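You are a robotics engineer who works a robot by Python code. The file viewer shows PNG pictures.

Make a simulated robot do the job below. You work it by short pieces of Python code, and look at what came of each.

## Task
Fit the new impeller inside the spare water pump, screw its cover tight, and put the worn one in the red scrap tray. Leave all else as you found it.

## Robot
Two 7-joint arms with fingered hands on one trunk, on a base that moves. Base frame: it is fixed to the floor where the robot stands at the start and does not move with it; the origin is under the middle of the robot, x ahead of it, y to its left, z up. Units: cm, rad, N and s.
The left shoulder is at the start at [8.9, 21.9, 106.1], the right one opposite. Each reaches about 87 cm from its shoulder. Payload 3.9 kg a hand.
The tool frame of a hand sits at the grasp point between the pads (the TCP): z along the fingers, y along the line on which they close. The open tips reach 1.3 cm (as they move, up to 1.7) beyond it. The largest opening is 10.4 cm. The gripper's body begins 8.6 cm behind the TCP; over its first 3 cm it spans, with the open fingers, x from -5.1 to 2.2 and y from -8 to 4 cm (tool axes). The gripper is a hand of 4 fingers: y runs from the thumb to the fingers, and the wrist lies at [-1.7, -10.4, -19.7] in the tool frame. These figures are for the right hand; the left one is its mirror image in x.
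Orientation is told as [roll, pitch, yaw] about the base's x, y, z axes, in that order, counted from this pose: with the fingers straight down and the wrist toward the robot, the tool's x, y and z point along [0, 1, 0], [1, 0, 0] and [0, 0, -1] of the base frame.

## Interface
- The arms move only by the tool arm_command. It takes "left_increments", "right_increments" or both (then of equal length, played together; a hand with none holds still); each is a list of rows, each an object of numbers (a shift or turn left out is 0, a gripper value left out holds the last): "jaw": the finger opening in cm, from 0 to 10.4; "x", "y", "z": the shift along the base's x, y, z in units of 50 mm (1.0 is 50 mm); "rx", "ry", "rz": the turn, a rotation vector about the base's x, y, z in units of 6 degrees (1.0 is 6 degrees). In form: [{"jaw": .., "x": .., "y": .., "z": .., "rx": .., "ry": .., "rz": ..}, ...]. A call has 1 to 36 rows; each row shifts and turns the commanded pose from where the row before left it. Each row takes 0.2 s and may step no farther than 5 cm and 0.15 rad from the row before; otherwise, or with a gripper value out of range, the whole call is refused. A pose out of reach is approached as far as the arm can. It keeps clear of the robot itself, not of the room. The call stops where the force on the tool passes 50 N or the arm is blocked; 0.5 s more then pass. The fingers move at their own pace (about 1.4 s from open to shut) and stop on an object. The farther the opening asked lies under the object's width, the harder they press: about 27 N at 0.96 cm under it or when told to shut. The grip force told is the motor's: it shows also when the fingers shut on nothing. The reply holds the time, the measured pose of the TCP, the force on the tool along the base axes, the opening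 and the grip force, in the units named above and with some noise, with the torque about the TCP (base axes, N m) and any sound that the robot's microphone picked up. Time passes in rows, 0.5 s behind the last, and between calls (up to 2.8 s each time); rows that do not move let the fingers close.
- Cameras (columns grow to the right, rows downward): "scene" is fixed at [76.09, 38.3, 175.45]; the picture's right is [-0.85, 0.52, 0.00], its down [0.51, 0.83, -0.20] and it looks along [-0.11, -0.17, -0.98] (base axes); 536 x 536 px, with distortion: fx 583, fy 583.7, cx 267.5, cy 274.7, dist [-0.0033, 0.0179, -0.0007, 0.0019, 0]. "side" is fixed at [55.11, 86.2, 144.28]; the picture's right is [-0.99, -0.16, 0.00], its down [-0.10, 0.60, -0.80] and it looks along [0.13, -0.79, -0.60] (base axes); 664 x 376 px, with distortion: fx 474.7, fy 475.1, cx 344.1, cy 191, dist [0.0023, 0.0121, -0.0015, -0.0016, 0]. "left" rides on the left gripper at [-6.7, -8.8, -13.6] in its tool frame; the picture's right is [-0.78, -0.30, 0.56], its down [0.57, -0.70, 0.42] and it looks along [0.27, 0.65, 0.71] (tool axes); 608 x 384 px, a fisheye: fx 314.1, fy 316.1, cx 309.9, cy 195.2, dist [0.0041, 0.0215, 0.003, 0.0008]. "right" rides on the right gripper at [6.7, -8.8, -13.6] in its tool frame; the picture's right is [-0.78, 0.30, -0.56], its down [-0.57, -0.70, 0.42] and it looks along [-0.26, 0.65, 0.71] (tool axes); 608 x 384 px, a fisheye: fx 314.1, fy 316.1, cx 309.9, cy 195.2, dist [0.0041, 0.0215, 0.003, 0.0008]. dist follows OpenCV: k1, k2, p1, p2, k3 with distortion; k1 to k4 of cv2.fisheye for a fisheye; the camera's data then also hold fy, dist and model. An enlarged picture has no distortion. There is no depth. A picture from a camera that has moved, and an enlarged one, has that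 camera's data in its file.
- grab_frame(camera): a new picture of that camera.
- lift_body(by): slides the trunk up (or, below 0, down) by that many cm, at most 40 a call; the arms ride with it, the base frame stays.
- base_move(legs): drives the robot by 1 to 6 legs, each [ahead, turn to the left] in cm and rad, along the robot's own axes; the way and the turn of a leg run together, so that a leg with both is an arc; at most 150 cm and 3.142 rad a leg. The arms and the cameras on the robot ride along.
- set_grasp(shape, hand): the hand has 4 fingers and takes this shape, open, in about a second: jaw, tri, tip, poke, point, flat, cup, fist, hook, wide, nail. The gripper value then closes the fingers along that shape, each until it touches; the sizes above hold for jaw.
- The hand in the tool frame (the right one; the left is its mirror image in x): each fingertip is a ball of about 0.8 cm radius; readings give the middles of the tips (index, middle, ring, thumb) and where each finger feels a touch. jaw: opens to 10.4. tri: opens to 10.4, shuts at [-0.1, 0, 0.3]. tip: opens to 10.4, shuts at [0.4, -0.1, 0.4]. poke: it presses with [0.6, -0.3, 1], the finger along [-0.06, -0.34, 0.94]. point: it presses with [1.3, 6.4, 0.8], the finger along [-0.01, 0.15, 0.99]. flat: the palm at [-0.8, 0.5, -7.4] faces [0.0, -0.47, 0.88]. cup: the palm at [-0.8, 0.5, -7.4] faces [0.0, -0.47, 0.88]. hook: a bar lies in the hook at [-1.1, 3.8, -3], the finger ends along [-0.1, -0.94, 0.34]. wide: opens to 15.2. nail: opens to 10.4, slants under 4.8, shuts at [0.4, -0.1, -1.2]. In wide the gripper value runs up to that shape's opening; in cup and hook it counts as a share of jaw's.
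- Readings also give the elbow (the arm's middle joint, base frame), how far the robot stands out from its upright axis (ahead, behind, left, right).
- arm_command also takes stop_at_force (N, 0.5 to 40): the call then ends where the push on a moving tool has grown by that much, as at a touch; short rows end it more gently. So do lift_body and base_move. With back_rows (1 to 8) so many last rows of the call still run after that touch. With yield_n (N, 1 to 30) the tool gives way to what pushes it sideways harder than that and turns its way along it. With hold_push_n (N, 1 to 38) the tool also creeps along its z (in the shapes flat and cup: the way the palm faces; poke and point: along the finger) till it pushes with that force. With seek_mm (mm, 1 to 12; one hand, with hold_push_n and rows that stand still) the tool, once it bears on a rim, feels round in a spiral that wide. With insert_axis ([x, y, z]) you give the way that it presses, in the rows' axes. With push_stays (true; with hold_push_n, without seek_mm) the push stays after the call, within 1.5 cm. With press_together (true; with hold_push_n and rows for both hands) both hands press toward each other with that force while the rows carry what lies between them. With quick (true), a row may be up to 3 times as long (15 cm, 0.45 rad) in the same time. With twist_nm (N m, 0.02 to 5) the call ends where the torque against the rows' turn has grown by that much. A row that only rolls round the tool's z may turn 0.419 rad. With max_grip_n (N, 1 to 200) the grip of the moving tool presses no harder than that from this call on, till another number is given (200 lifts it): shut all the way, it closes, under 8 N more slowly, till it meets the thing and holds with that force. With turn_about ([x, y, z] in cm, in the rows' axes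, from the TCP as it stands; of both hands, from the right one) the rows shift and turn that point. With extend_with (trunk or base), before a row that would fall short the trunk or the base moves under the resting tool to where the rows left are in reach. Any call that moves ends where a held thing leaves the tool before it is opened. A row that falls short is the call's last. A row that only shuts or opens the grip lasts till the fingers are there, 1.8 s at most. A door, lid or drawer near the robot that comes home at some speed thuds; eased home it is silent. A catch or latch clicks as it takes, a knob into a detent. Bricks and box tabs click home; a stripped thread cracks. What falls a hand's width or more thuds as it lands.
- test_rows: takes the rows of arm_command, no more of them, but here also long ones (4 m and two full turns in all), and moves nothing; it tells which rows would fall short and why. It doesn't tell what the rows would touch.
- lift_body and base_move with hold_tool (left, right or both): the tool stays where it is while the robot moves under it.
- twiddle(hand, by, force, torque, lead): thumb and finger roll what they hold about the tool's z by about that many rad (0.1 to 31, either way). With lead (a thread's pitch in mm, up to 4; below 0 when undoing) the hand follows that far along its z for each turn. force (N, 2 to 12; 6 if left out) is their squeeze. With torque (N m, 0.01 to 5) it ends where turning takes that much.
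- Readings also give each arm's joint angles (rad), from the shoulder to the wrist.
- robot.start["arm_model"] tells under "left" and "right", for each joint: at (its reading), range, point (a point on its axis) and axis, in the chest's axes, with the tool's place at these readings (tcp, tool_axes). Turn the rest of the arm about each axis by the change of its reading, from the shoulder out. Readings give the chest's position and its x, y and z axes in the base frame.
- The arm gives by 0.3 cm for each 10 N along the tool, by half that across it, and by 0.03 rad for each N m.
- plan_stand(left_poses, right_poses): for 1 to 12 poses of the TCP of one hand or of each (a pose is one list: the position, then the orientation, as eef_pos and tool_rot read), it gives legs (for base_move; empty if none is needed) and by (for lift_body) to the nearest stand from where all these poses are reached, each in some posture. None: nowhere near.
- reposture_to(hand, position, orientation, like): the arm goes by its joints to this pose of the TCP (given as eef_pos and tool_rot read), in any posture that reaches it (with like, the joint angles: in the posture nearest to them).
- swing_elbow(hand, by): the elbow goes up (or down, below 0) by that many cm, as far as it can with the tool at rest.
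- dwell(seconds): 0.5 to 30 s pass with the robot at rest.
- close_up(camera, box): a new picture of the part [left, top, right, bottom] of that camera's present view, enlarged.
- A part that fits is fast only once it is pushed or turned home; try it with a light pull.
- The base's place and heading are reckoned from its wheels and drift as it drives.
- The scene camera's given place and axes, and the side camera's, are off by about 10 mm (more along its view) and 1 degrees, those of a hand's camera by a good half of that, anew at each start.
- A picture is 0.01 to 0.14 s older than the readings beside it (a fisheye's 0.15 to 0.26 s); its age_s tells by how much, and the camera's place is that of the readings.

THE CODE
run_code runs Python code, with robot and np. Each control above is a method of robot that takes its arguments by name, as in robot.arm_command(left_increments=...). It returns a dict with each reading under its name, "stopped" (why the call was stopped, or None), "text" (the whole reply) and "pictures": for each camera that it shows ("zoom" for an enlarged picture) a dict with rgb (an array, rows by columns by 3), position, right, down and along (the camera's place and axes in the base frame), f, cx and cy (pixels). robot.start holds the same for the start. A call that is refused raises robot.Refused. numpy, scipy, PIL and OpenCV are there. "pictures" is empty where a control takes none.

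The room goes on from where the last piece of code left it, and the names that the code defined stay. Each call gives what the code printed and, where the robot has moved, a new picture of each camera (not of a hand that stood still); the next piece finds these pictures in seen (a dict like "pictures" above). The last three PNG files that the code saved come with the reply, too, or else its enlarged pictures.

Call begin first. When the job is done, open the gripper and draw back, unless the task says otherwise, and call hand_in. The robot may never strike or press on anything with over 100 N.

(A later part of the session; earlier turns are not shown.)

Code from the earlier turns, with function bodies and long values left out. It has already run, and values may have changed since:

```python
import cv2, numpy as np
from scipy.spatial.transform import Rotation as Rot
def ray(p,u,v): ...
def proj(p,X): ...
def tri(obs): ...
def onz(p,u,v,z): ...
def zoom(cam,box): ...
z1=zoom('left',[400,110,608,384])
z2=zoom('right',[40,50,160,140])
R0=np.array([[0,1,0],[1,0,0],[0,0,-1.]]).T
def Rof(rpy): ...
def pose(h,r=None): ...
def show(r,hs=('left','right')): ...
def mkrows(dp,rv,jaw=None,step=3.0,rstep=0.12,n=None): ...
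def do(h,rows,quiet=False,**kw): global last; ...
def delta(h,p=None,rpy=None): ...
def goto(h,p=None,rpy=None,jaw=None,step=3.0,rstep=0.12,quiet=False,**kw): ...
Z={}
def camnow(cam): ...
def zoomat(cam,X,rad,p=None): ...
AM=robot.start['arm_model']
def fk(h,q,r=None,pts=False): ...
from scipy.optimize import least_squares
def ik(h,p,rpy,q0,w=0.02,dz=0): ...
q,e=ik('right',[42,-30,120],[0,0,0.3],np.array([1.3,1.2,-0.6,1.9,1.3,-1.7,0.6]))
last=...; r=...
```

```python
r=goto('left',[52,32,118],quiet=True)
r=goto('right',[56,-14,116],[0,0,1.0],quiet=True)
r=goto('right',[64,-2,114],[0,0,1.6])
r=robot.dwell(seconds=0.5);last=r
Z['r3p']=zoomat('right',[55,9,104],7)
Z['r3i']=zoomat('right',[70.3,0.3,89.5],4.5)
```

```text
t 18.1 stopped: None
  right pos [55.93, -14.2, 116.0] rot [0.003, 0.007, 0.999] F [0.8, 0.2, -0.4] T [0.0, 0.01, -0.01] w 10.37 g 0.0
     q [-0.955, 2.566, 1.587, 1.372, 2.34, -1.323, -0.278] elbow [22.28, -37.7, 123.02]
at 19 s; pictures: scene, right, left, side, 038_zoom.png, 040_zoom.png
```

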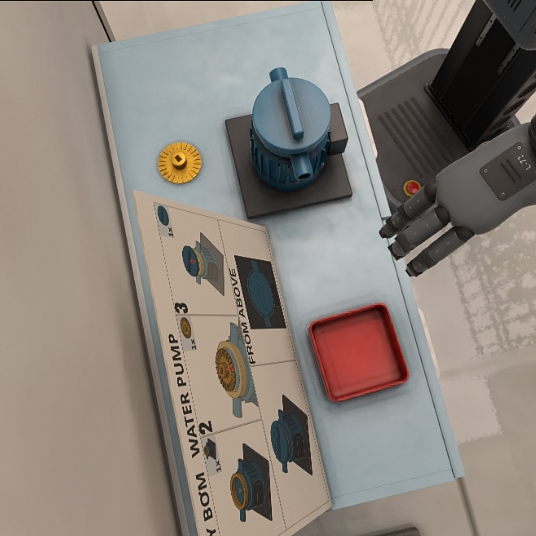

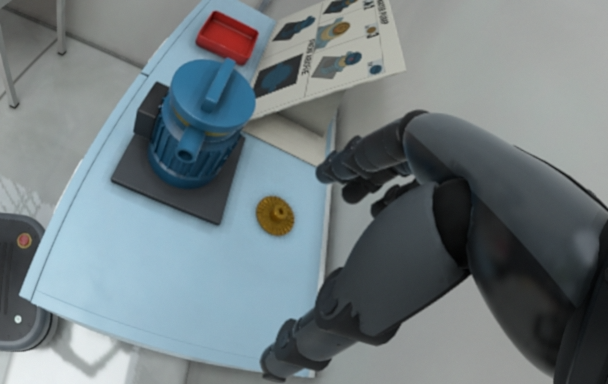

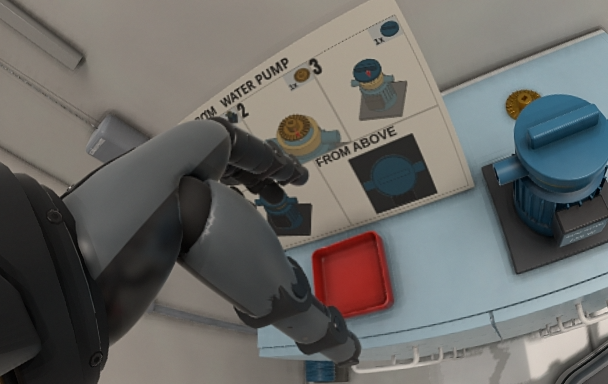

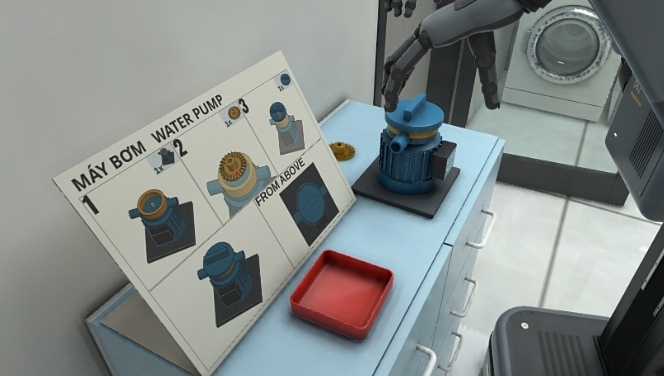

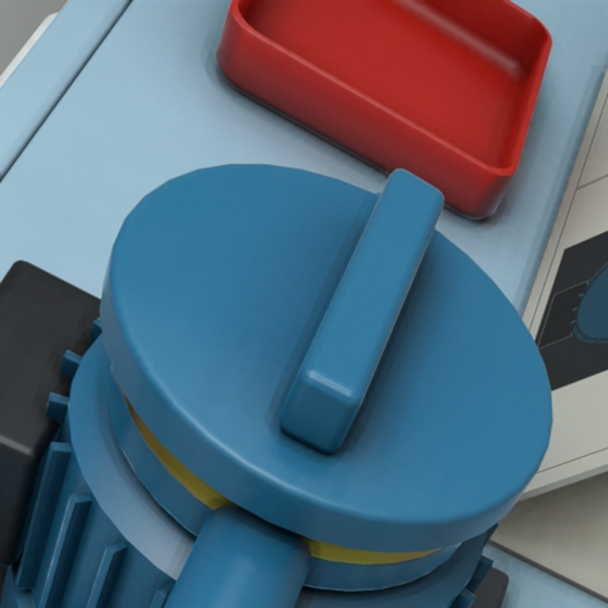

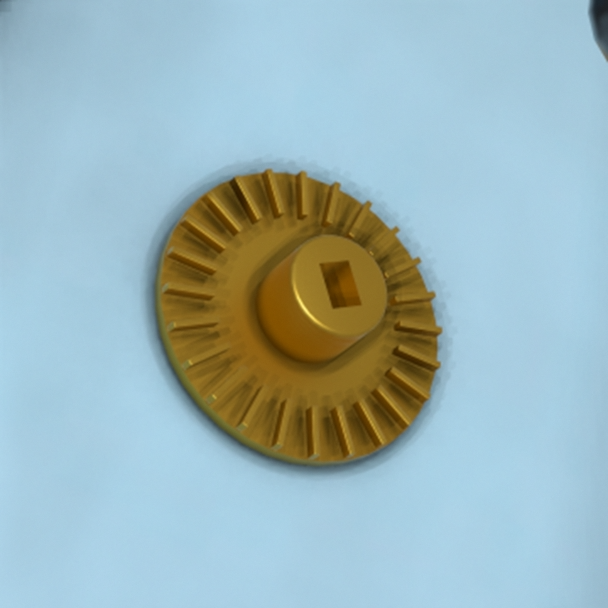

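```python
r=goto('right',[63,-10,112],[0,0,1.2],quiet=True)
r=goto('right',[63,-10,101],[0,0,1.1])
r=robot.dwell(seconds=0.5);last=r
Z['r4p']=zoomat('right',[55,9,103],7)
Z['r4i']=zoomat('right',[70.3,0.3,89.5],4.5)
```

```text
t 19.8 stopped: None
  right pos [56.23, -14.02, 115.41] rot [0.004, -0.003, 0.999] F [-0.1, -0.4, 0.1] T [0.0, 0.0, 0.0] w 10.37 g 0.0
     q [-1.089, 2.559, 1.751, 1.398, 2.239, -1.34, -0.241] elbow [23.13, -38.76, 121.65]
at 20 s; pictures: scene, right, side, 046_zoom.png, 048_zoom.png
```

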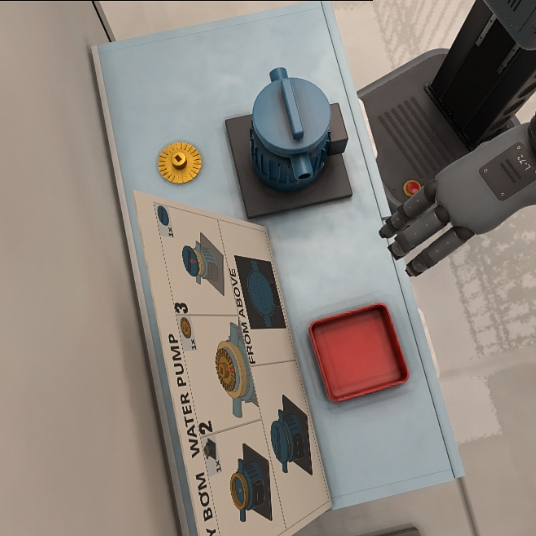

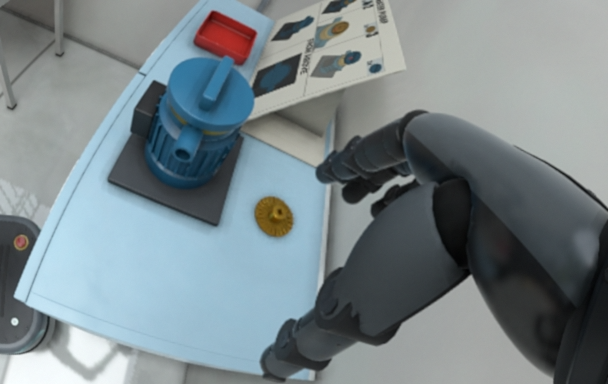

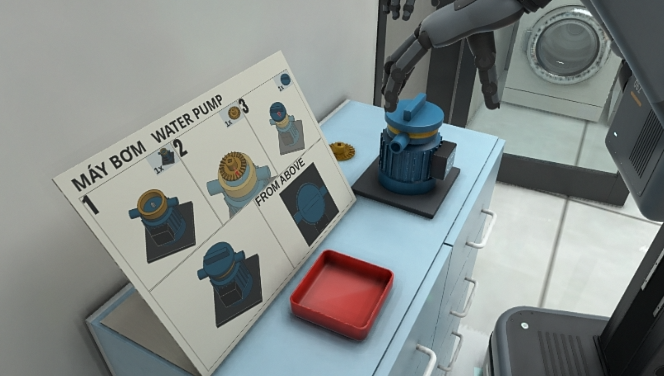

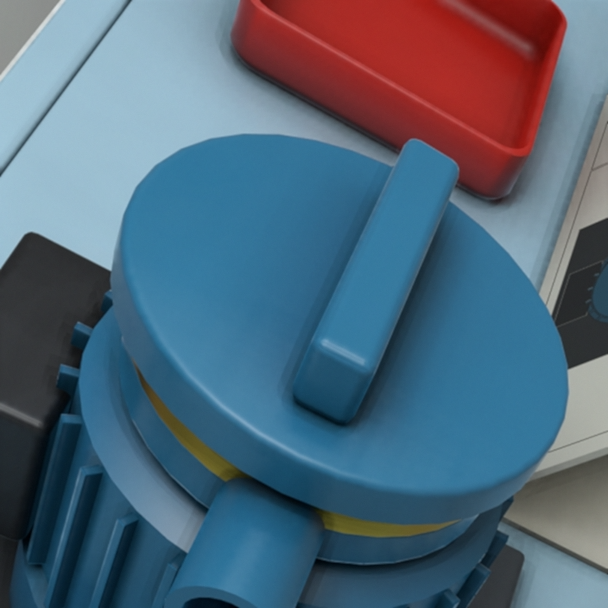

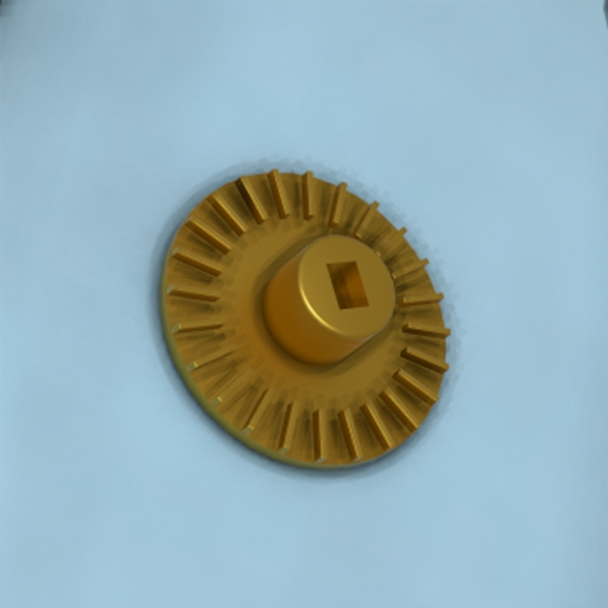

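```python
class Short(Exception):pass
def goto(h,p=None,rpy=None,jaw=None,step=3.0,rstep=0.12,quiet=False,strict=True,**kw):
    dp,rv=delta(h,p,rpy)
    r=do(h,mkrows(dp,rv,jaw,step,rstep),quiet=quiet,**kw)
    dp,rv=delta(h,p,rpy)
    if strict and (r['stopped'] or np.linalg.norm(dp)>0.6 or np.linalg.norm(rv)>0.04):
        print(r['text']);raise Short(str((dp,rv)))
    return r
q,e=ik('right',[50,-19,116],[0,0,0.8],np.array([1.4,1.0,-0.7,1.7,1.4,-1.5,0.2]));print(q,e)
try:
    r=robot.reposture_to(hand='right',position=[50,-19,116],orientation=[0,0,0.8],like=q.tolist());last=r;show(r,['right'])
except robot.Refused as ex: print('refused',ex)
```

```text
[ 1.28   1.309 -0.338  1.913  1.861 -1.663  0.231] 0.00019894087501337812
t 25.2 stopped: None
  right pos [50.11, -18.97, 116.13] rot [-0.002, 0.001, 0.799] F [-0.7, 0.0, -0.3] T [0.0, -0.02, 0.01] w 10.37 g 0.0
     q [1.429, 1.445, -0.56, 1.911, 1.972, -1.536, 0.187] elbow [22.73, -45.87, 114.35]
at 25 s; pictures: scene, right, side
```

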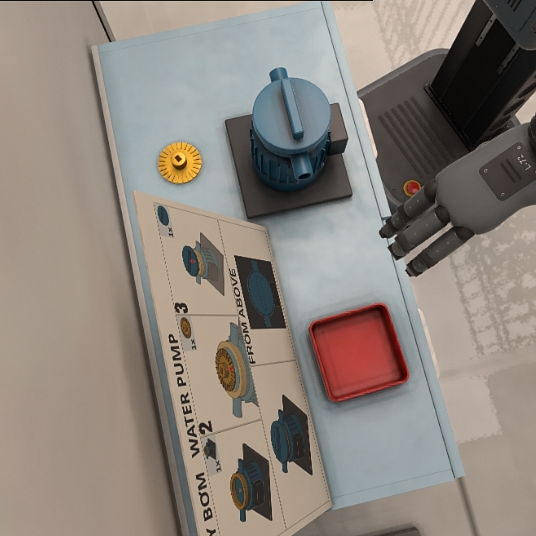

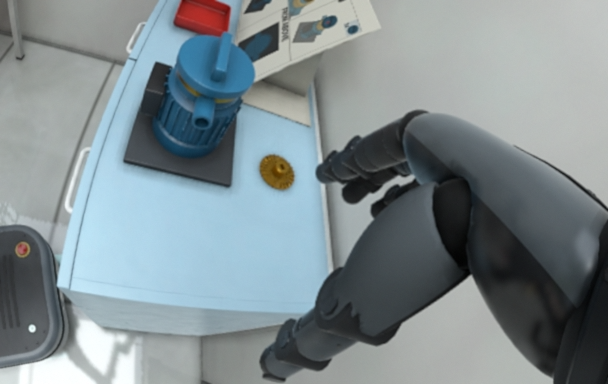

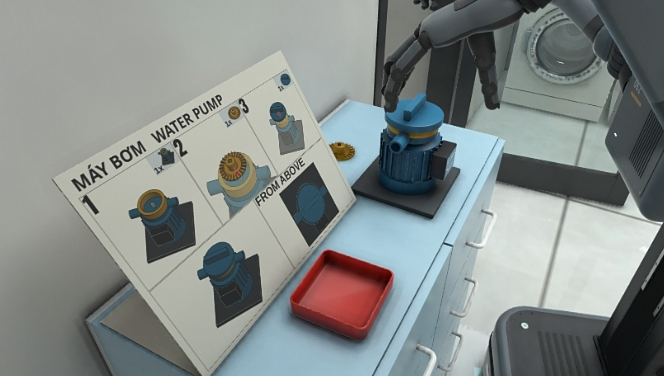

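```python
r=goto('right',[64,-3,114],[0,0,1.55])
r=robot.dwell(seconds=0.5);last=r
Z['r5p']=zoomat('right',[55,9,104],7)
Z['r5i']=zoomat('right',[70.3,0.3,89.5],4.5)
```

```text
t 27.3 stopped: None
  right pos [64.04, -3.17, 113.84] rot [0.001, -0.003, 1.551] F [0.1, 0.1, 0.6] T [0.04, -0.01, -0.02] w 10.37 g 0.0
     q [1.785, 0.555, -0.719, 0.798, 1.852, -1.744, -0.724] elbow [36.11, -24.25, 116.59]
at 28 s; pictures: scene, right, side, 055_zoom.png, 057_zoom.png
```

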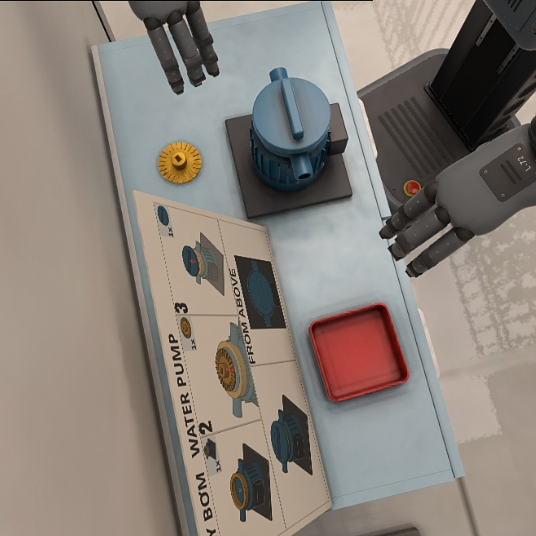

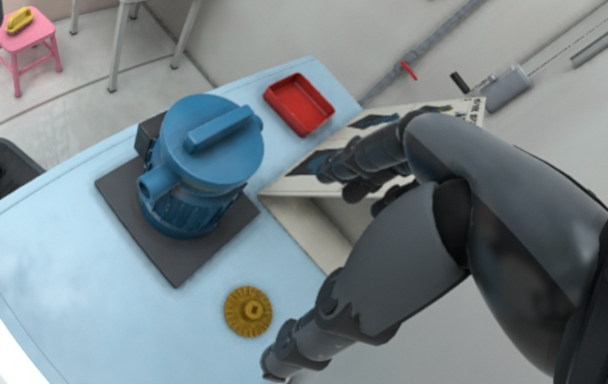

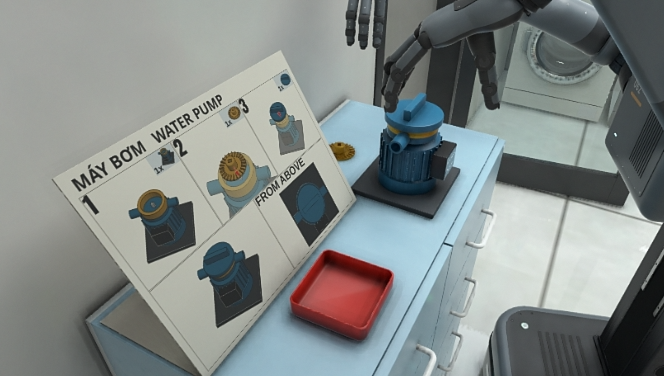

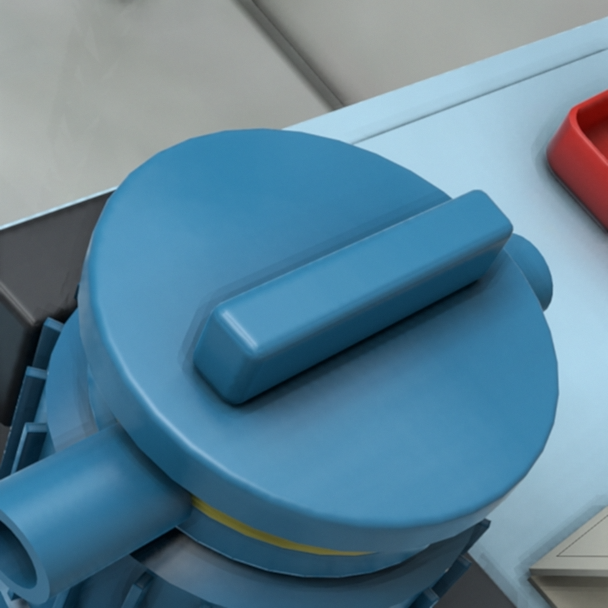

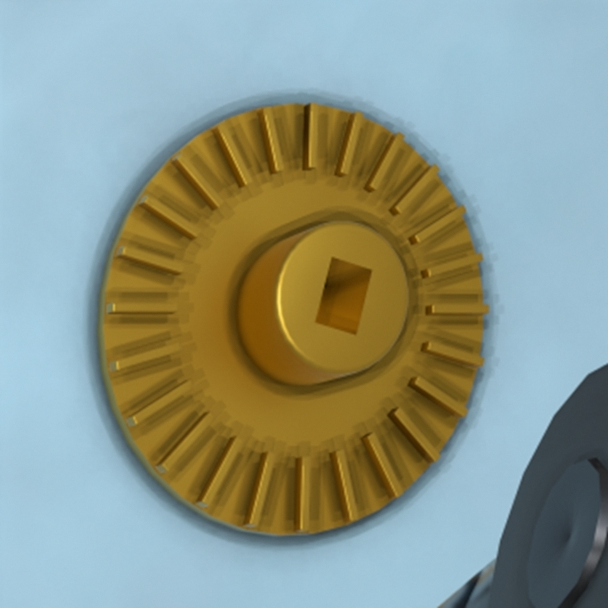

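```python
r=goto('right',[63,4,113],[0,0,0.1])
r=robot.dwell(seconds=0.5);last=r
Z['r6p']=zoomat('right',[55,9,104],7)
Z['r6i']=zoomat('right',[70.3,0.3,89.5],4.5)
```

```text
t 30.8 stopped: None
  right pos [62.86, 4.21, 112.91] rot [0.007, -0.001, 0.101] F [-0.1, 0.4, 0.1] T [0.01, 0.01, 0.01] w 10.37 g 0.1
     q [1.861, 0.656, -1.11, 1.431, 1.332, -1.567, 1.068] elbow [35.65, -25.97, 118.39]
at 31 s; pictures: scene, right, side, 062_zoom.png, 064_zoom.png
```

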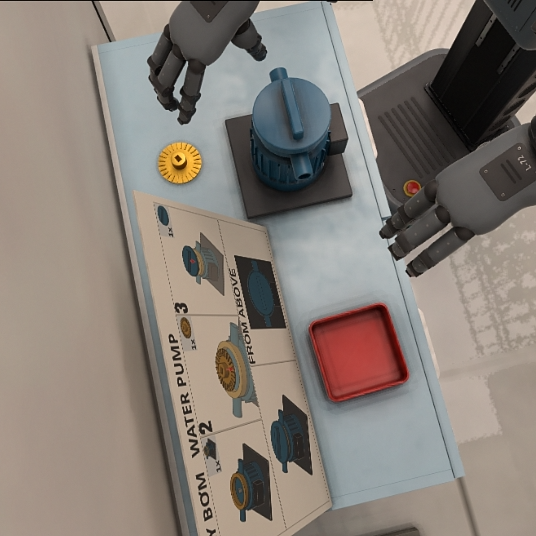

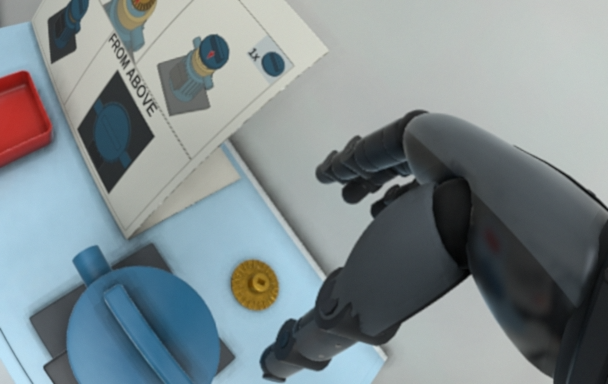

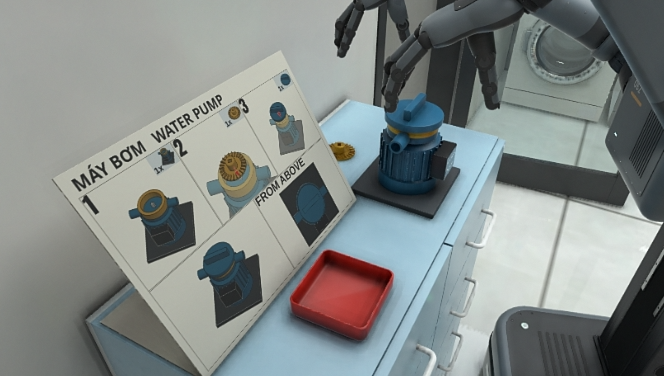

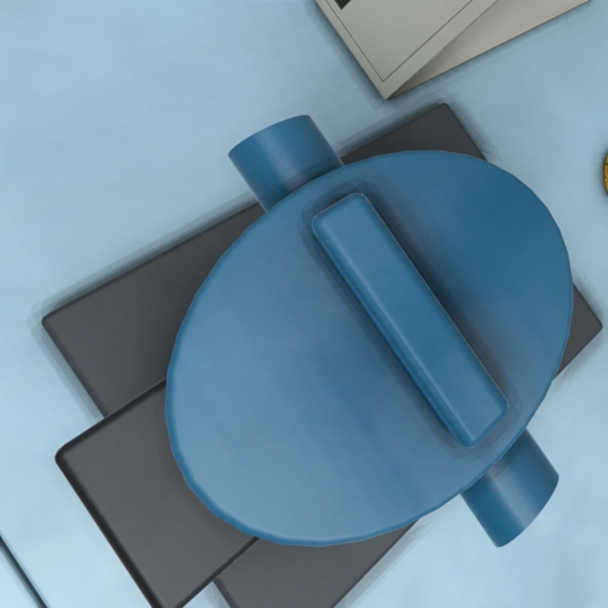

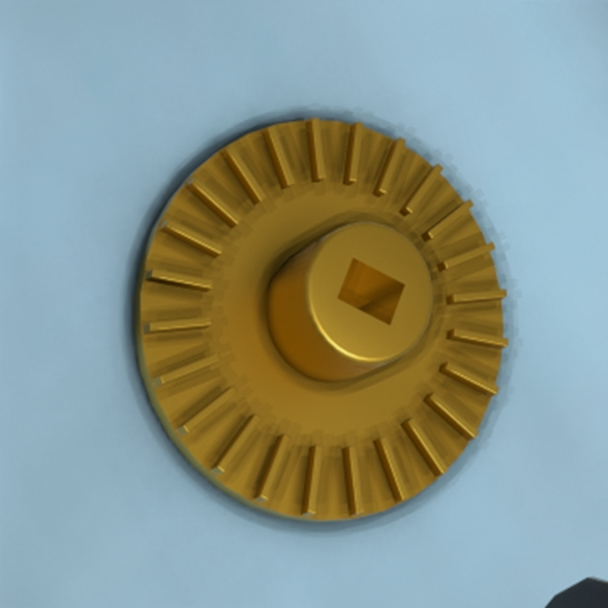

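```python
r=goto('right',[52,-19,116],[0,0,0.7],quiet=True)
r=goto('left',[58,17,115],[0,0,-1.5])
r=robot.dwell(seconds=0.5);last=r
Z['l2p']=zoomat('left',[55,9,104],7)
Z['l2i']=zoomat('left',[70.3,0.3,89.5],4.5)
```

```text
t 37.3 stopped: None
  left pos [58.02, 17.09, 114.99] rot [-0.004, 0.002, -1.501] F [0.1, -0.2, -0.4] T [0.03, 0.03, -0.04] w 10.36 g 0.1
     q [1.517, 0.948, -0.508, 1.278, 1.962, -1.868, -0.579] elbow [33.16, 36.94, 112.75]
at 38 s; pictures: scene, right, left, side, 070_zoom.png, 072_zoom.png
```

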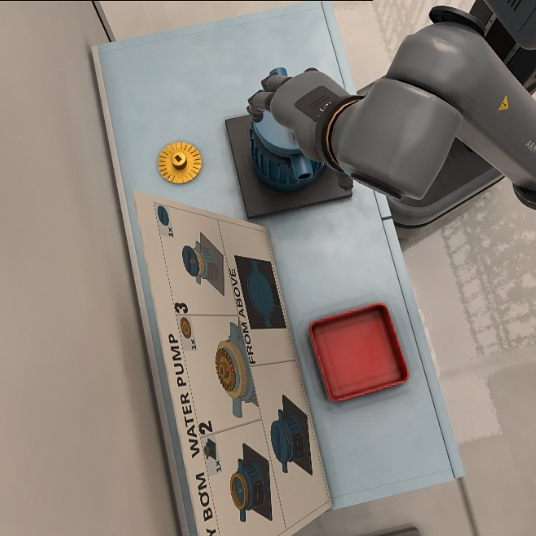

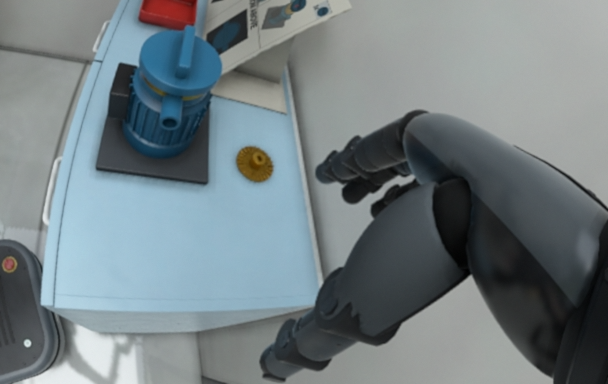

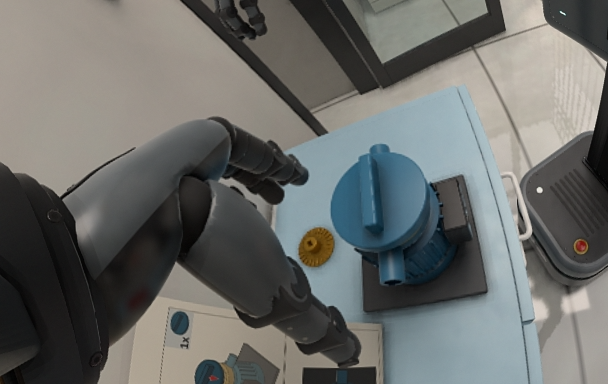

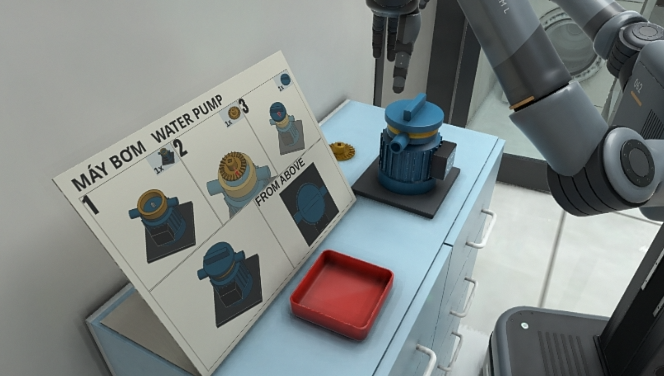

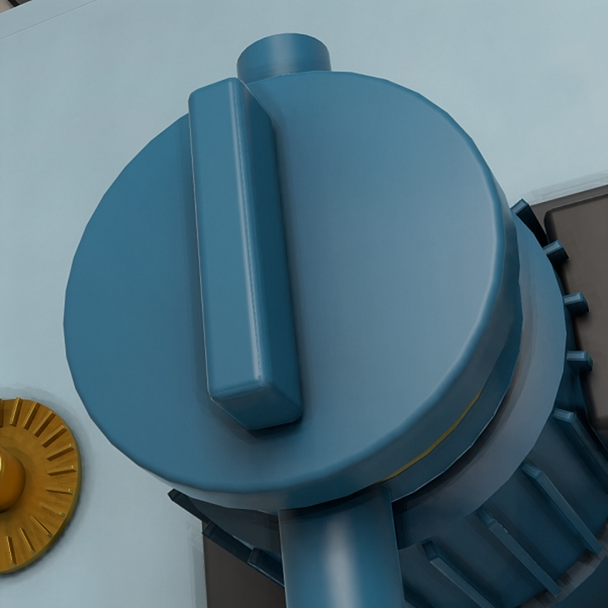

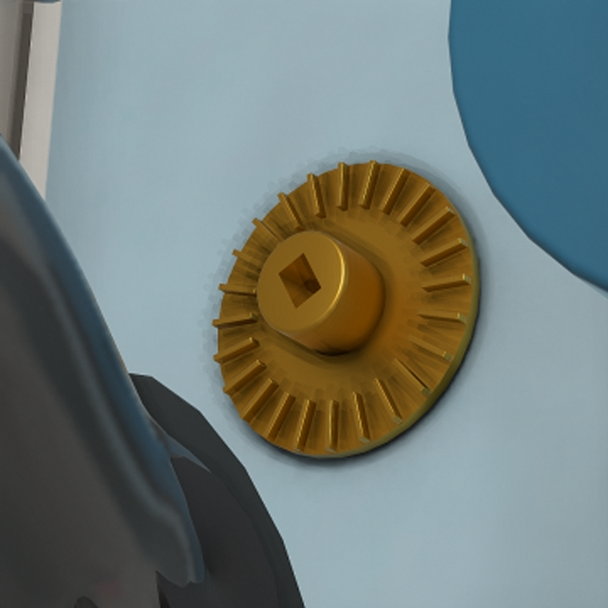

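```python
r=goto('left',[61,9,113],[0,0,-0.6])
r=robot.dwell(seconds=0.5);last=r
Z['l3p']=zoomat('left',[55,9,104],7)
Z['l3i']=zoomat('left',[70.3,0.3,89.5],4.5)
Z['sii']=zoom('side',[300,125,400,175])
```

```text
t 39.9 stopped: None
  left pos [61.11, 8.84, 113.15] rot [0.003, -0.002, -0.595] F [-1.2, -0.4, 0.6] T [-0.02, 0.02, 0.02] w 10.36 g 0.0
     q [1.548, 0.972, -0.749, 1.641, 1.511, -1.538, 0.426] elbow [33.18, 37.09, 112.68]
at 40 s; pictures: scene, left, side, 077_zoom.png, 079_zoom.png, 080_zoom.png
```

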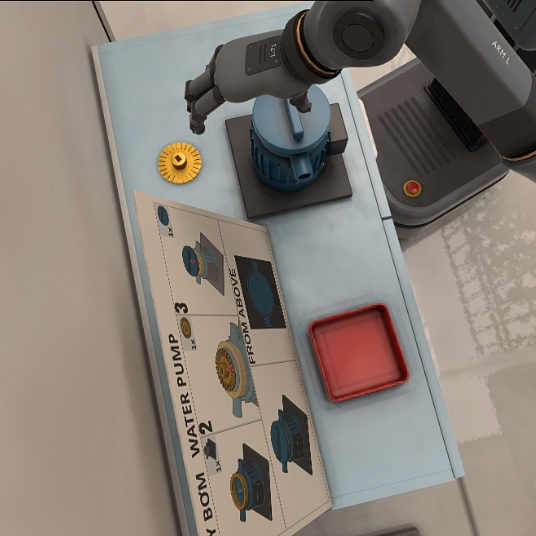

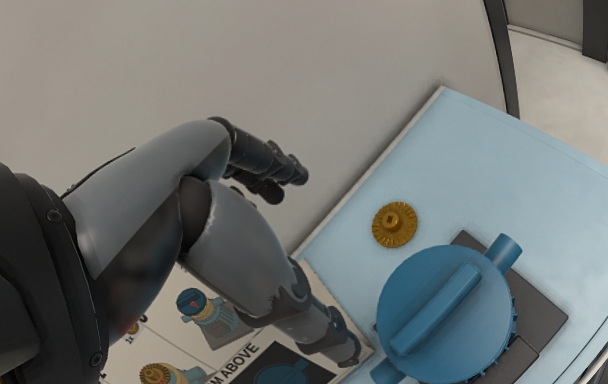

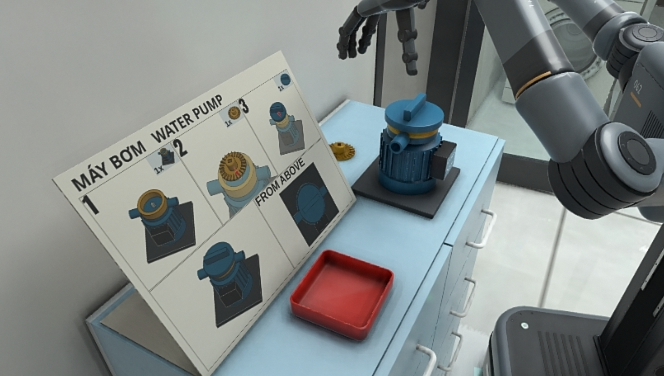

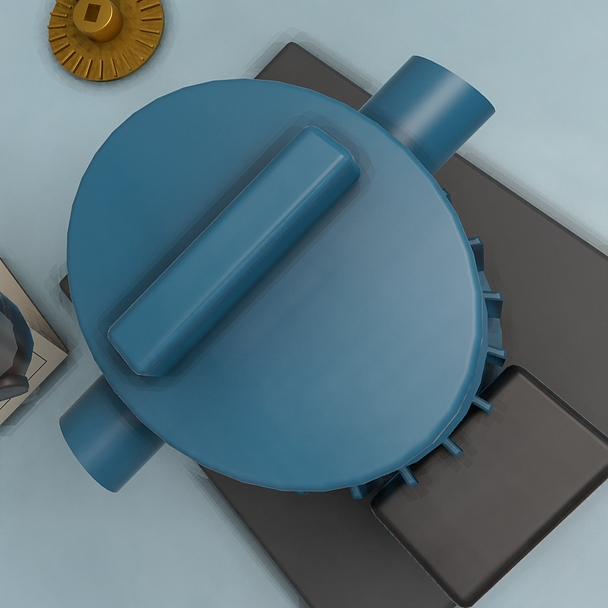

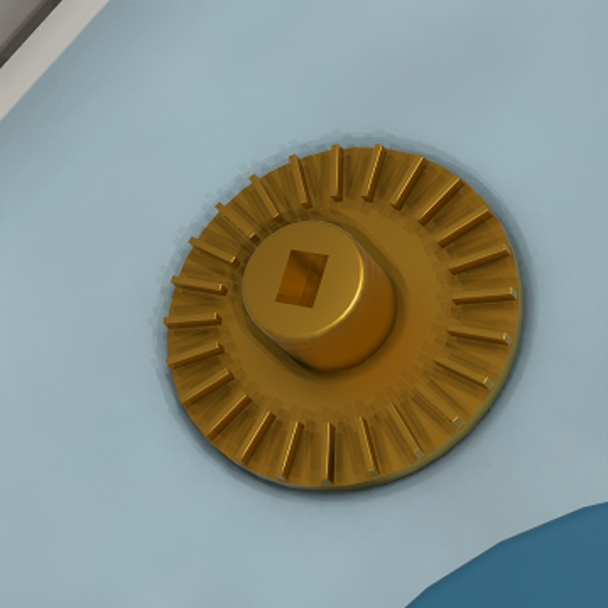

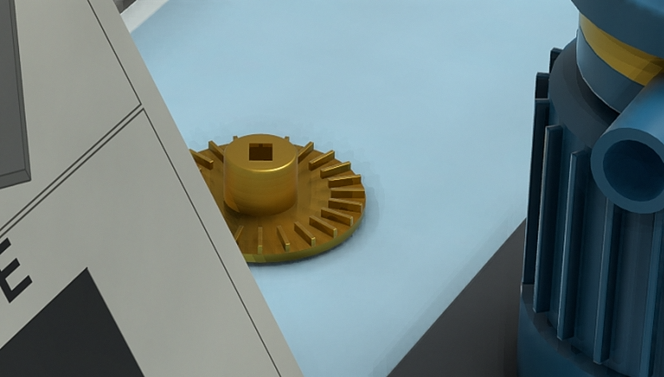

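```python
Z['sci']=zoom('scene',[135,117,225,207])
for k,c in (('sc1','scene'),('si1','side'),('l1','left'),('sii','side'),('sci','scene')): Z[k]['cam']=c
z1['cam']='left';z2['cam']='right';Z['l0']=z1;Z['r0i']=z2
from scipy import ndimage as ndi
CAMS=['left','right','scene','side']
CAL={c:np.zeros(6) for c in CAMS}
def cal(p,c=None,x=None):
    c=c or p['cam'];x=CAL[c] if x is None else x
    M=np.stack([p['right'],p['down'],p['along']],1)
    M2=M@Rot.from_rotvec(x[3:]).as_matrix()
    q=dict(p);q['position']=np.array(p['position'])+M@x[:3];q['right'],q['down'],q['along']=M2.T
    return q
def snap(p,u,v,nrm,w=5):
    im=p.get('_f')
    if im is None: im=p['_f']=ndi.gaussian_filter(p['rgb'].astype(float),(0.8,0.8,0))
    s=np.arange(-w,w+.01,.25);t=np.array([-nrm[1],nrm[0]]);prof=0
    for k in(-2,-1,0,1,2):
        xs=u+s*nrm[0]+k*t[0];ys=v+s*nrm[1]+k*t[1]
        prof=prof+np.stack([ndi.map_coordinates(im[...,c],[ys,xs],order=1,mode='nearest') for c in range(3)],1)/5
    g=np.linalg.norm(np.gradient(prof,axis=0),axis=1);i=g.argmax()
    return u+s[i]*nrm[0],v+s[i]*nrm[1],g[i]*4
HOLE={'r1i':[(335,264),(391,290),(374,321),(318,295)],'r2i':[(350,269),(380,313),(352,331),(322,287)],
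'r3i':[(320,263),(349,261),(361,305),(333,308)],'r4i':[(326,264),(356,261),(369,306),(340,309)],
'r5i':[(332,257),(372,270),(356,335),(315,322)],'r6i':[(353,258),(405,285),(390,325),(337,297)],
'l2i':[(303,252),(321,287),(297,308),(279,272)],'l3i':[(291,250),(328,255),(312,307),(275,301)],
'sii':[(249,144),(272,144),(272,160),(248,160)],'r0i':[(340,295),(371,312),(359,323),(326,306)]}
RIM={'r1p':[(250,131),(350,138),(450,166),(520,215),(556,275),(60,178),(5,214)],
'r2p':[(142,310),(170,246),(240,204),(310,192),(480,239),(540,293),(572,360)],
'r3p':[(104,280),(125,222),(175,178),(250,164),(330,178),(480,268),(535,345),(552,410)],
'r5p':[(92,240),(120,185),(180,142),(250,128),(340,143),(420,183),(547,322),(558,400)],
'r6p':[(167,385),(200,290),(240,235),(420,150),(520,180),(572,280),(550,385),(430,514),(310,546),(210,510)],
'l2p':[(64,320),(95,215),(150,143),(345,72),(420,95),(480,155),(100,430),(150,472)],
'l3p':[(68,245),(110,135),(240,79),(340,102),(440,185),(90,350),(200,463),(290,492)],
'l1':[(99,240),(115,190),(250,130),(350,148),(405,187)],
'l0':[(79,250),(120,172),(260,128),(360,152),(425,192),(481,310)],
'sc1':[(150,185),(185,102),(300,75),(360,104),(398,185)],
'si1':[(266,68),(290,48),(330,39),(400,53),(420,73)]}
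BAR={'sc1':[(296,244),(255,77)],'si1':[(324,68),(366,22)],'l1':[(135,243),(378,182)],'l0':[(107,265),(402,202)],
'r1p':[(165,135),(397,385)],'r2p':[(393,185),(392,418)],'r3p':[(420,180),(330,385)],'r5p':[(496,208),(237,330)],'r6p':[(335,205),(490,425)],'l2p':[(237,388),(212,86)],'l3p':[(120,350),(332,140)]}
RS={}
for k,pts in RIM.items():
    p=Z[k];c=proj(p,[55,8.5,104.5])[0];o=[]
    th=np.linspace(0,2*np.pi,360);C=proj(p,np.c_[55+5.1*np.cos(th),8.5+5.1*np.sin(th),104.5+0*th])
    for u,v in pts:
        i=np.argmin(np.hypot(*(C-[u,v]).T));t=C[(i+1)%360]-C[i-2];n=np.array([t[1],-t[0]]);n/=np.linalg.norm(n)
        o.append(snap(p,u,v,n,4)[:2])
    RS[k]=np.array(o)
def backz(p,uv,z):
    uv=np.atleast_2d(np.array(uv,float))
    d=np.outer((uv[:,0]-p['cx'])/p['f'],p['right'])+np.outer((uv[:,1]-p['cy'])/p['f'],p['down'])+p['along']
    return p['position']+d*((z-p['position'][2])/d[:,2])[:,None]
VK=sorted({k[:2] for k in list(HOLE)+list(RIM) if k[0] in 'lr'})
def unpack(x):
    return {c:x[6*i:6*i+6] for i,c in enumerate(CAMS)},x[24:37],{k:x[37+6*i:43+6*i] for i,k in enumerate(VK)}
def res(x,verbose=False):
    C,g,V=unpack(x);cx,cy,cz,R,bz,bl,ba,ix,iy,iz,ha,hb,hang=g;out=[]
    def P(k): return cal(Z[k],x=C[Z[k]['cam']]+V.get(k[:2],0))
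    for k,uv in HOLE.items():
        X=backz(P(k),uv,iz)[:,:2]-[ix,iy];L=X@np.array([[np.cos(hang),-np.sin(hang)],[np.sin(hang),np.cos(hang)]])
        L0=L-L.mean(0);e=(L-np.sign(L0)*[ha/2,hb/2]).ravel();out.append(e/0.03)
        if verbose:print(k,e)
    for k,uv in RS.items():
        X=backz(P(k),uv,cz)[:,:2]-[cx,cy];e=np.hypot(*X.T)-R;out.append(e/0.04)
        if verbose:print(k,e)
    for k,uv in BAR.items():
        X=backz(P(k),uv,bz)[:,:2]-[cx,cy];d=np.array([np.cos(ba),np.sin(ba)])*bl/2;e=(X-[d,-d]).ravel();out.append(e/0.1)
        if verbose:print(k,'bar',e)
    for c in CAMS:
        s=0.6 if c in('left','right') else 1.2
        out.append(C[c][:3]/s);out.append(C[c][3:]/(s*0.017))
    for k in VK: out.append(V[k][:3]/0.04);out.append(V[k][3:]/0.0015)
    return np.concatenate(out)
x0=np.r_[np.zeros(24),55,8.5,104.5,5.1,106,7.5,1.23,70.3,.3,90,1,.7,-1.3,np.zeros(6*len(VK))]
s=least_squares(res,x0,loss='soft_l1');res(s.x,True)
C,g,V=unpack(s.x);print(C);print(g);cov=np.linalg.inv(s.jac.T@s.jac);print(np.sqrt(np.diag(cov))[:37])
CAL.update(C)
```

```text
r1i [-0.004 -0.009  0.004 -0.007 -0.007  0.005 -0.004  0.009]
r2i [-0.004  0.005 -0.004  0.002  0.008 -0.006  0.021 -0.004]
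r3i [-0.011  0.007  0.01   0.009  0.003 -0.019 -0.002  0.001]
r4i [-0.002 -0.01  -0.003  0.013  0.003 -0.001 -0.005  0.005]
r5i [-0.003 -0.004 -0.004  0.004  0.008  0.005  0.005 -0.008]
r6i [-0.008 -0.001  0.007  0.002  0.007 -0.004 -0.018  0.007]
l2i [ 0.017  0.008  0.004 -0.002 -0.029 -0.017  0.007 -0.007]
l3i [-0.012  0.005  0.006  0.003  0.005  0.001 -0.007  0.004]
sii [-0.032  0.001 -0.022 -0.007  0.034 -0.012  0.024  0.023]
r0i [ 0.01   0.003 -0.01  -0.014  0.006  0.016  0.    -0.002]
r1p [-0.003  0.005 -0.016 -0.011  0.008  0.002 -0.016]
r2p [-0.004 -0.014 -0.002  0.005  0.02  -0.005 -0.005]
r3p [ 0.125 -0.011 -0.018 -0.007  0.017  0.008  0.014 -0.023]
r5p [ 0.031 -0.021 -0.011  0.005  0.033 -0.034  0.013  0.006]
r6p [-0.006 -0.    -0.003  0.017 -0.012  0.01   0.002  0.005  0.002  0.007]
l2p [ 0.005 -0.005  0.008 -0.028 -0.025 -0.025 -0.029 -0.013]
l3p [-0.013  0.003 -0.005  0.02   0.024 -0.013  0.066  0.011]
l1 [-0.012 -0.01   0.002 -0.007 -0.03 ]
l0 [ 0.039  0.006 -0.01   0.007  0.003  0.022]
sc1 [ 0.011 -0.013 -0.002  0.028 -0.06 ]
si1 [ 0.013 -0.019  0.022 -0.006  0.016]
sc1 bar [-0.029  0.042 -0.067  0.06 ]
si1 bar [-0.012 -0.015  0.034  0.078]
l1 bar [ 0.085 -0.045 -0.    -0.035]
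l0 bar [ 0.041  0.026  0.022 -0.022]
r1p bar [-0.004  0.03   0.093  0.017]
r2p bar [ 0.02   0.028 -0.041  0.   ]
r3p bar [-0.019  0.008 -0.005 -0.001]
r5p bar [-0.001 -0.021  0.02   0.002]
r6p bar [-0.008  0.049  0.063 -0.005]
l2p bar [-0.036 -0.038  0.029  0.033]
l3p bar [ 0.062 -0.011 -0.065 -0.065]
{'left': array([-0.077,  0.248, -0.891,  0.007, -0.001, -0.   ]), 'right': array([-0.02 ,  0.092,  0.557, -0.007, -0.01 ,  0.004]), 'scene': array([-0.288,  0.201, -1.106, -0.007, -0.006, -0.007]), 'side': array([-0.043,  0.418,  0.234, -0.001,  0.004, -0.007])}
[ 54.977   8.358 103.474   5.288 105.613   7.731   1.246  70.127  -0.052  89.934   1.044   0.741  -1.406]
[0.28  0.22  0.363 0.003 0.002 0.003 0.278 0.218 0.363 0.002 0.002 0.002 0.871 0.821 0.8   0.011 0.011 0.016 0.564 0.589 0.477 0.005 0.005 0.006
 0.049 0.043 0.502 0.016 0.498 0.051 0.007 0.066 0.052 0.517 0.011 0.01  0.008]
at 40 s; pictures: 082_zoom.png
```

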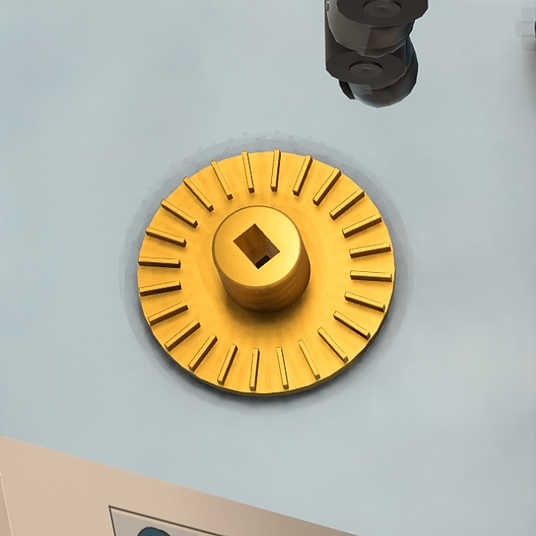

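```python
PC=np.array([54.98,8.36]);IC=np.array([70.127,-0.052])
def circ(P):
    Aa=np.c_[2*P[:,:2],np.ones(len(P))];s=np.linalg.lstsq(Aa,(P[:,:2]**2).sum(1),rcond=None)[0];return s[:2],np.sqrt(s[2]+s[0]**2+s[1]**2)
print('hub',circ(backz(cal(Z['r6i']),[(307,292),(433,290),(368,222),(370,360)],89.9)))
for z in (88.0,88.3,88.6):
    print(z,circ(backz(cal(Z['r6i']),[(137,320),(503,330),(320,118),(330,521)],z)),circ(backz(cal(Z['sci']),[(137,275),(395,272),(265,150),(265,396)],z)),circ(backz(cal(Z['l3i']),[(168,335),(523,300),(360,146),(335,489)],z)))
r=goto('left',[*PC,110],[0,0,-0.325],jaw=4.0)
r=do('left',[{}]*4)
r=goto('left',[*PC,106.6],[0,0,-0.325],step=1.5)
r=goto('left',[*PC,103.8],[0,0,-0.325],step=0.15,stop_at_force=2.5,strict=False)
print(r['text'])
```

```text
hub (array([70.181,  0.012]), np.float64(1.1717977707230909))
88.0 (array([70.243, -0.02 ]), np.float64(3.499739803974855)) (array([70.287, -0.067]), np.float64(3.5224652418371534)) (array([70.16 , -0.073]), np.float64(3.508481542041312))
88.3 (array([70.113,  0.057]), np.float64(3.4721621744019644)) (array([70.308,  0.063]), np.float64(3.5105235177602134)) (array([70.001, -0.006]), np.float64(3.4817346587563516))
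88.6 (array([69.984,  0.133]), np.float64(3.444584544827547)) (array([70.329,  0.194]), np.float64(3.498581793684941)) (array([69.842,  0.06 ]), np.float64(3.454987775470357))
t 41.5 stopped: None
  left pos [55.02, 8.39, 110.02] rot [-0.004, -0.005, -0.324] F [0.5, -0.8, -0.6] T [0.01, -0.01, 0.02] w 5.32 g 0.0
     q [1.471, 1.096, -0.749, 2.004, 1.421, -1.595, 0.89] elbow [30.66, 40.04, 112.03]
t 42.7 stopped: None
  left pos [55.03, 8.37, 110.01] rot [-0.004, -0.002, -0.328] F [-0.2, 0.4, -0.1] T [-0.02, 0.01, 0.02] w 3.98 g 0.1
     q [1.471, 1.094, -0.749, 2.0, 1.424, -1.595, 0.887] elbow [30.87, 40.0, 112.15]
t 43.7 stopped: None
  left pos [55.11, 8.24, 106.62] rot [0.006, -0.002, -0.327] F [-0.3, -0.2, 0.5] T [0.03, -0.02, 0.01] w 4.12 g 0.1
     q [1.401, 1.121, -0.785, 2.073, 1.365, -1.534, 0.915] elbow [30.42, 41.13, 110.98]
t 46.9 stopped: stopped in row 13 (left hand): the force on the tool changed by as much as was asked; the commanded pose now lies on the row's line, as far along as the tool got
  left pos [54.87, 8.47, 104.99] rot [-0.003, -0.002, -0.327] F [0.0, 0.9, 1.7] T [-0.02, 0.03, 0.02] w 4.13 g 0.0
     q [1.363, 1.134, -0.787, 2.107, 1.347, -1.51, 0.929] elbow [29.85, 41.71, 110.11]
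   left_touch [None, None, None, [-0.45, -3.18, 1.31]]
time_s: 46.9
left_eef_pos: [54.87, 8.47, 104.99]
left_tool_rot: [-0.003, -0.002, -0.327]
left_ft_force: [0.0, 0.9, 1.7]
left_wrist_torque: [-0.02, 0.03, 0.02]
left_width: 4.13
left_grip_force: 0.0
left_shape: jaw
left_fingertips: [[-0.94, 2.83, 0.31], [1.1, 2.7, 0.3], [3.21, 2.83, 0.0], [0.04, -2.83, 0.3]]
left_touch: [-, -, -, [-0.45, -3.18, 1.31]]
left_joint angles: [1.363, 1.134, -0.787, 2.107, 1.347, -1.51, 0.929]
left_elbow: [29.85, 41.71, 110.11]
right_eef_pos: [51.97, -19.05, 116.05]
right_tool_rot: [-0.001, 0.005, 0.696]
right_ft_force: [-0.5, -0.2, 0.0]
right_wrist_torque: [0.0, 0.01, 0.0]
right_width: 10.37
right_grip_force: 0.0
right_shape: jaw
right_fingertips: [[1.17, 5.87, 0.34], [-1.14, 5.94, 0.3], [-3.49, 5.98, -0.04], [0.0, -6.02, 0.12]]
right_joint angles: [1.494, 1.435, -0.656, 1.887, 1.909, -1.513, 0.262]
right_elbow: [23.39, -45.68, 115.4]
left joints allow a turn about the tool's z of: [2.269, -2.618]
trunk travel left (down, up): [-50.2, 43.8]
robot x, y, heading: [0.0, -0.13, -0.0]
stands out: [61.7, 23.5, 48.7, 52.9]
chest position: [0.15, 0.07, 104.91]
chest axes: [[1.0, 0.0, -0.0001], [0.0, 1.0, 0.0], [0.0001, 0.0, 1.0]]
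stopped in row 13 (left hand): the force on the tool changed by as much as was asked; the commanded pose now lies on the row's line, as far along as the tool got
at 47 s; pictures: scene, left, side
```

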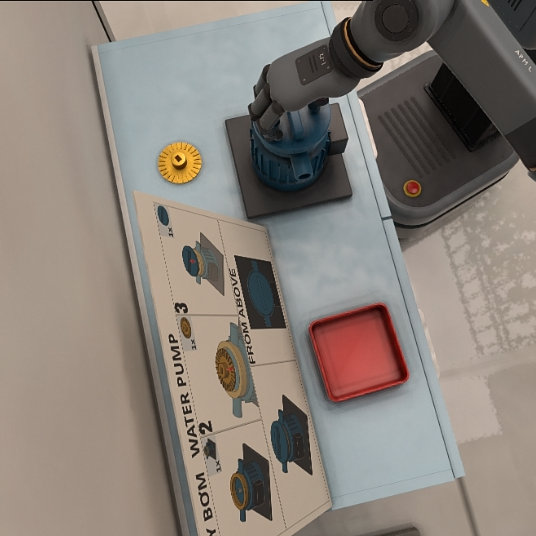

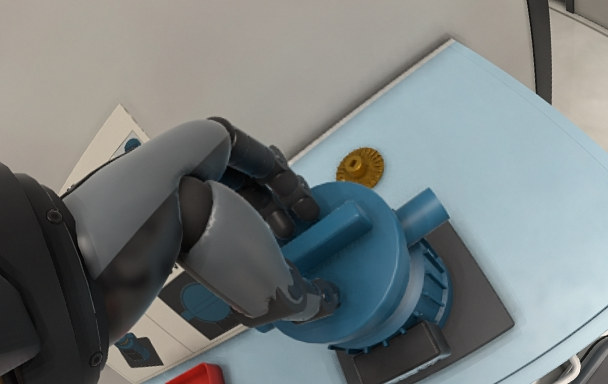

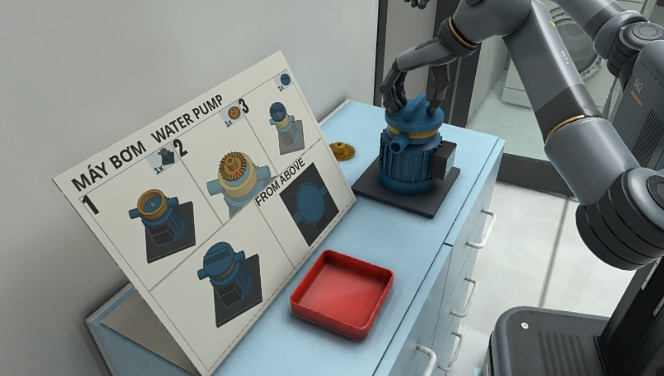

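```python
def rel(h,dp=(0,0,0),yaw=0,rv=None,jaw=None,step=3.0,rstep=0.12,n=None,quiet=False,hold=0,**kw):
    rv=np.array([0,0,yaw]) if rv is None else rv
    return do(h,mkrows(dp,rv,jaw,step,rstep,n)+[{}]*hold,quiet=quiet,**kw)
def wait(t=0.5):
    global last
    last=robot.dwell(seconds=t);return last
def settle(h,p=None,rpy=None,it=2,tol=0.05):
    for i in range(it):
        wait(0.5);dp,rv=delta(h,p,rpy)
        if np.linalg.norm(dp)<tol and np.linalg.norm(rv)<0.005:break
        if np.linalg.norm(dp)>1.5 or np.linalg.norm(rv)>0.1: raise Short(str((dp,rv)))
        do(h,mkrows(dp,rv,n=2)+[{}],quiet=True)
    print('settled',h,*pose(h))
rel('left',[0,0,0.35],quiet=True)
settle('left',[*PC,105.3],[0,0,-0.325])
r=do('left',[{'jaw':2.2},{'jaw':0.0},{},{},{}])
print(r['left_fingertips'])
Z['a']=zoom('side',[340,75,480,215])
```

```text
settled left [ 54.95   8.46 105.21] [-0.002 -0.001 -0.325]
t 52.8 stopped: None
  left pos [54.98, 8.42, 105.2] rot [-0.004, -0.001, -0.328] F [1.5, -0.5, 0.2] T [-0.03, -0.03, -0.05] w 0.78 g 27.2
     q [1.367, 1.131, -0.785, 2.098, 1.351, -1.511, 0.922] elbow [29.96, 41.44, 110.31]
   left_touch [[-0.79, 0.68, 0.44], [1.06, 0.65, 0.37], [2.93, 0.61, 0.17], [0.07, -0.75, 0.18]]
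[[-0.81, 1.04, 0.38], [1.11, 1.2, 0.35], [3.02, 1.14, 0.13], [0.13, -1.41, 0.24]]
at 53 s; pictures: scene, left, side, 094_zoom.png
```

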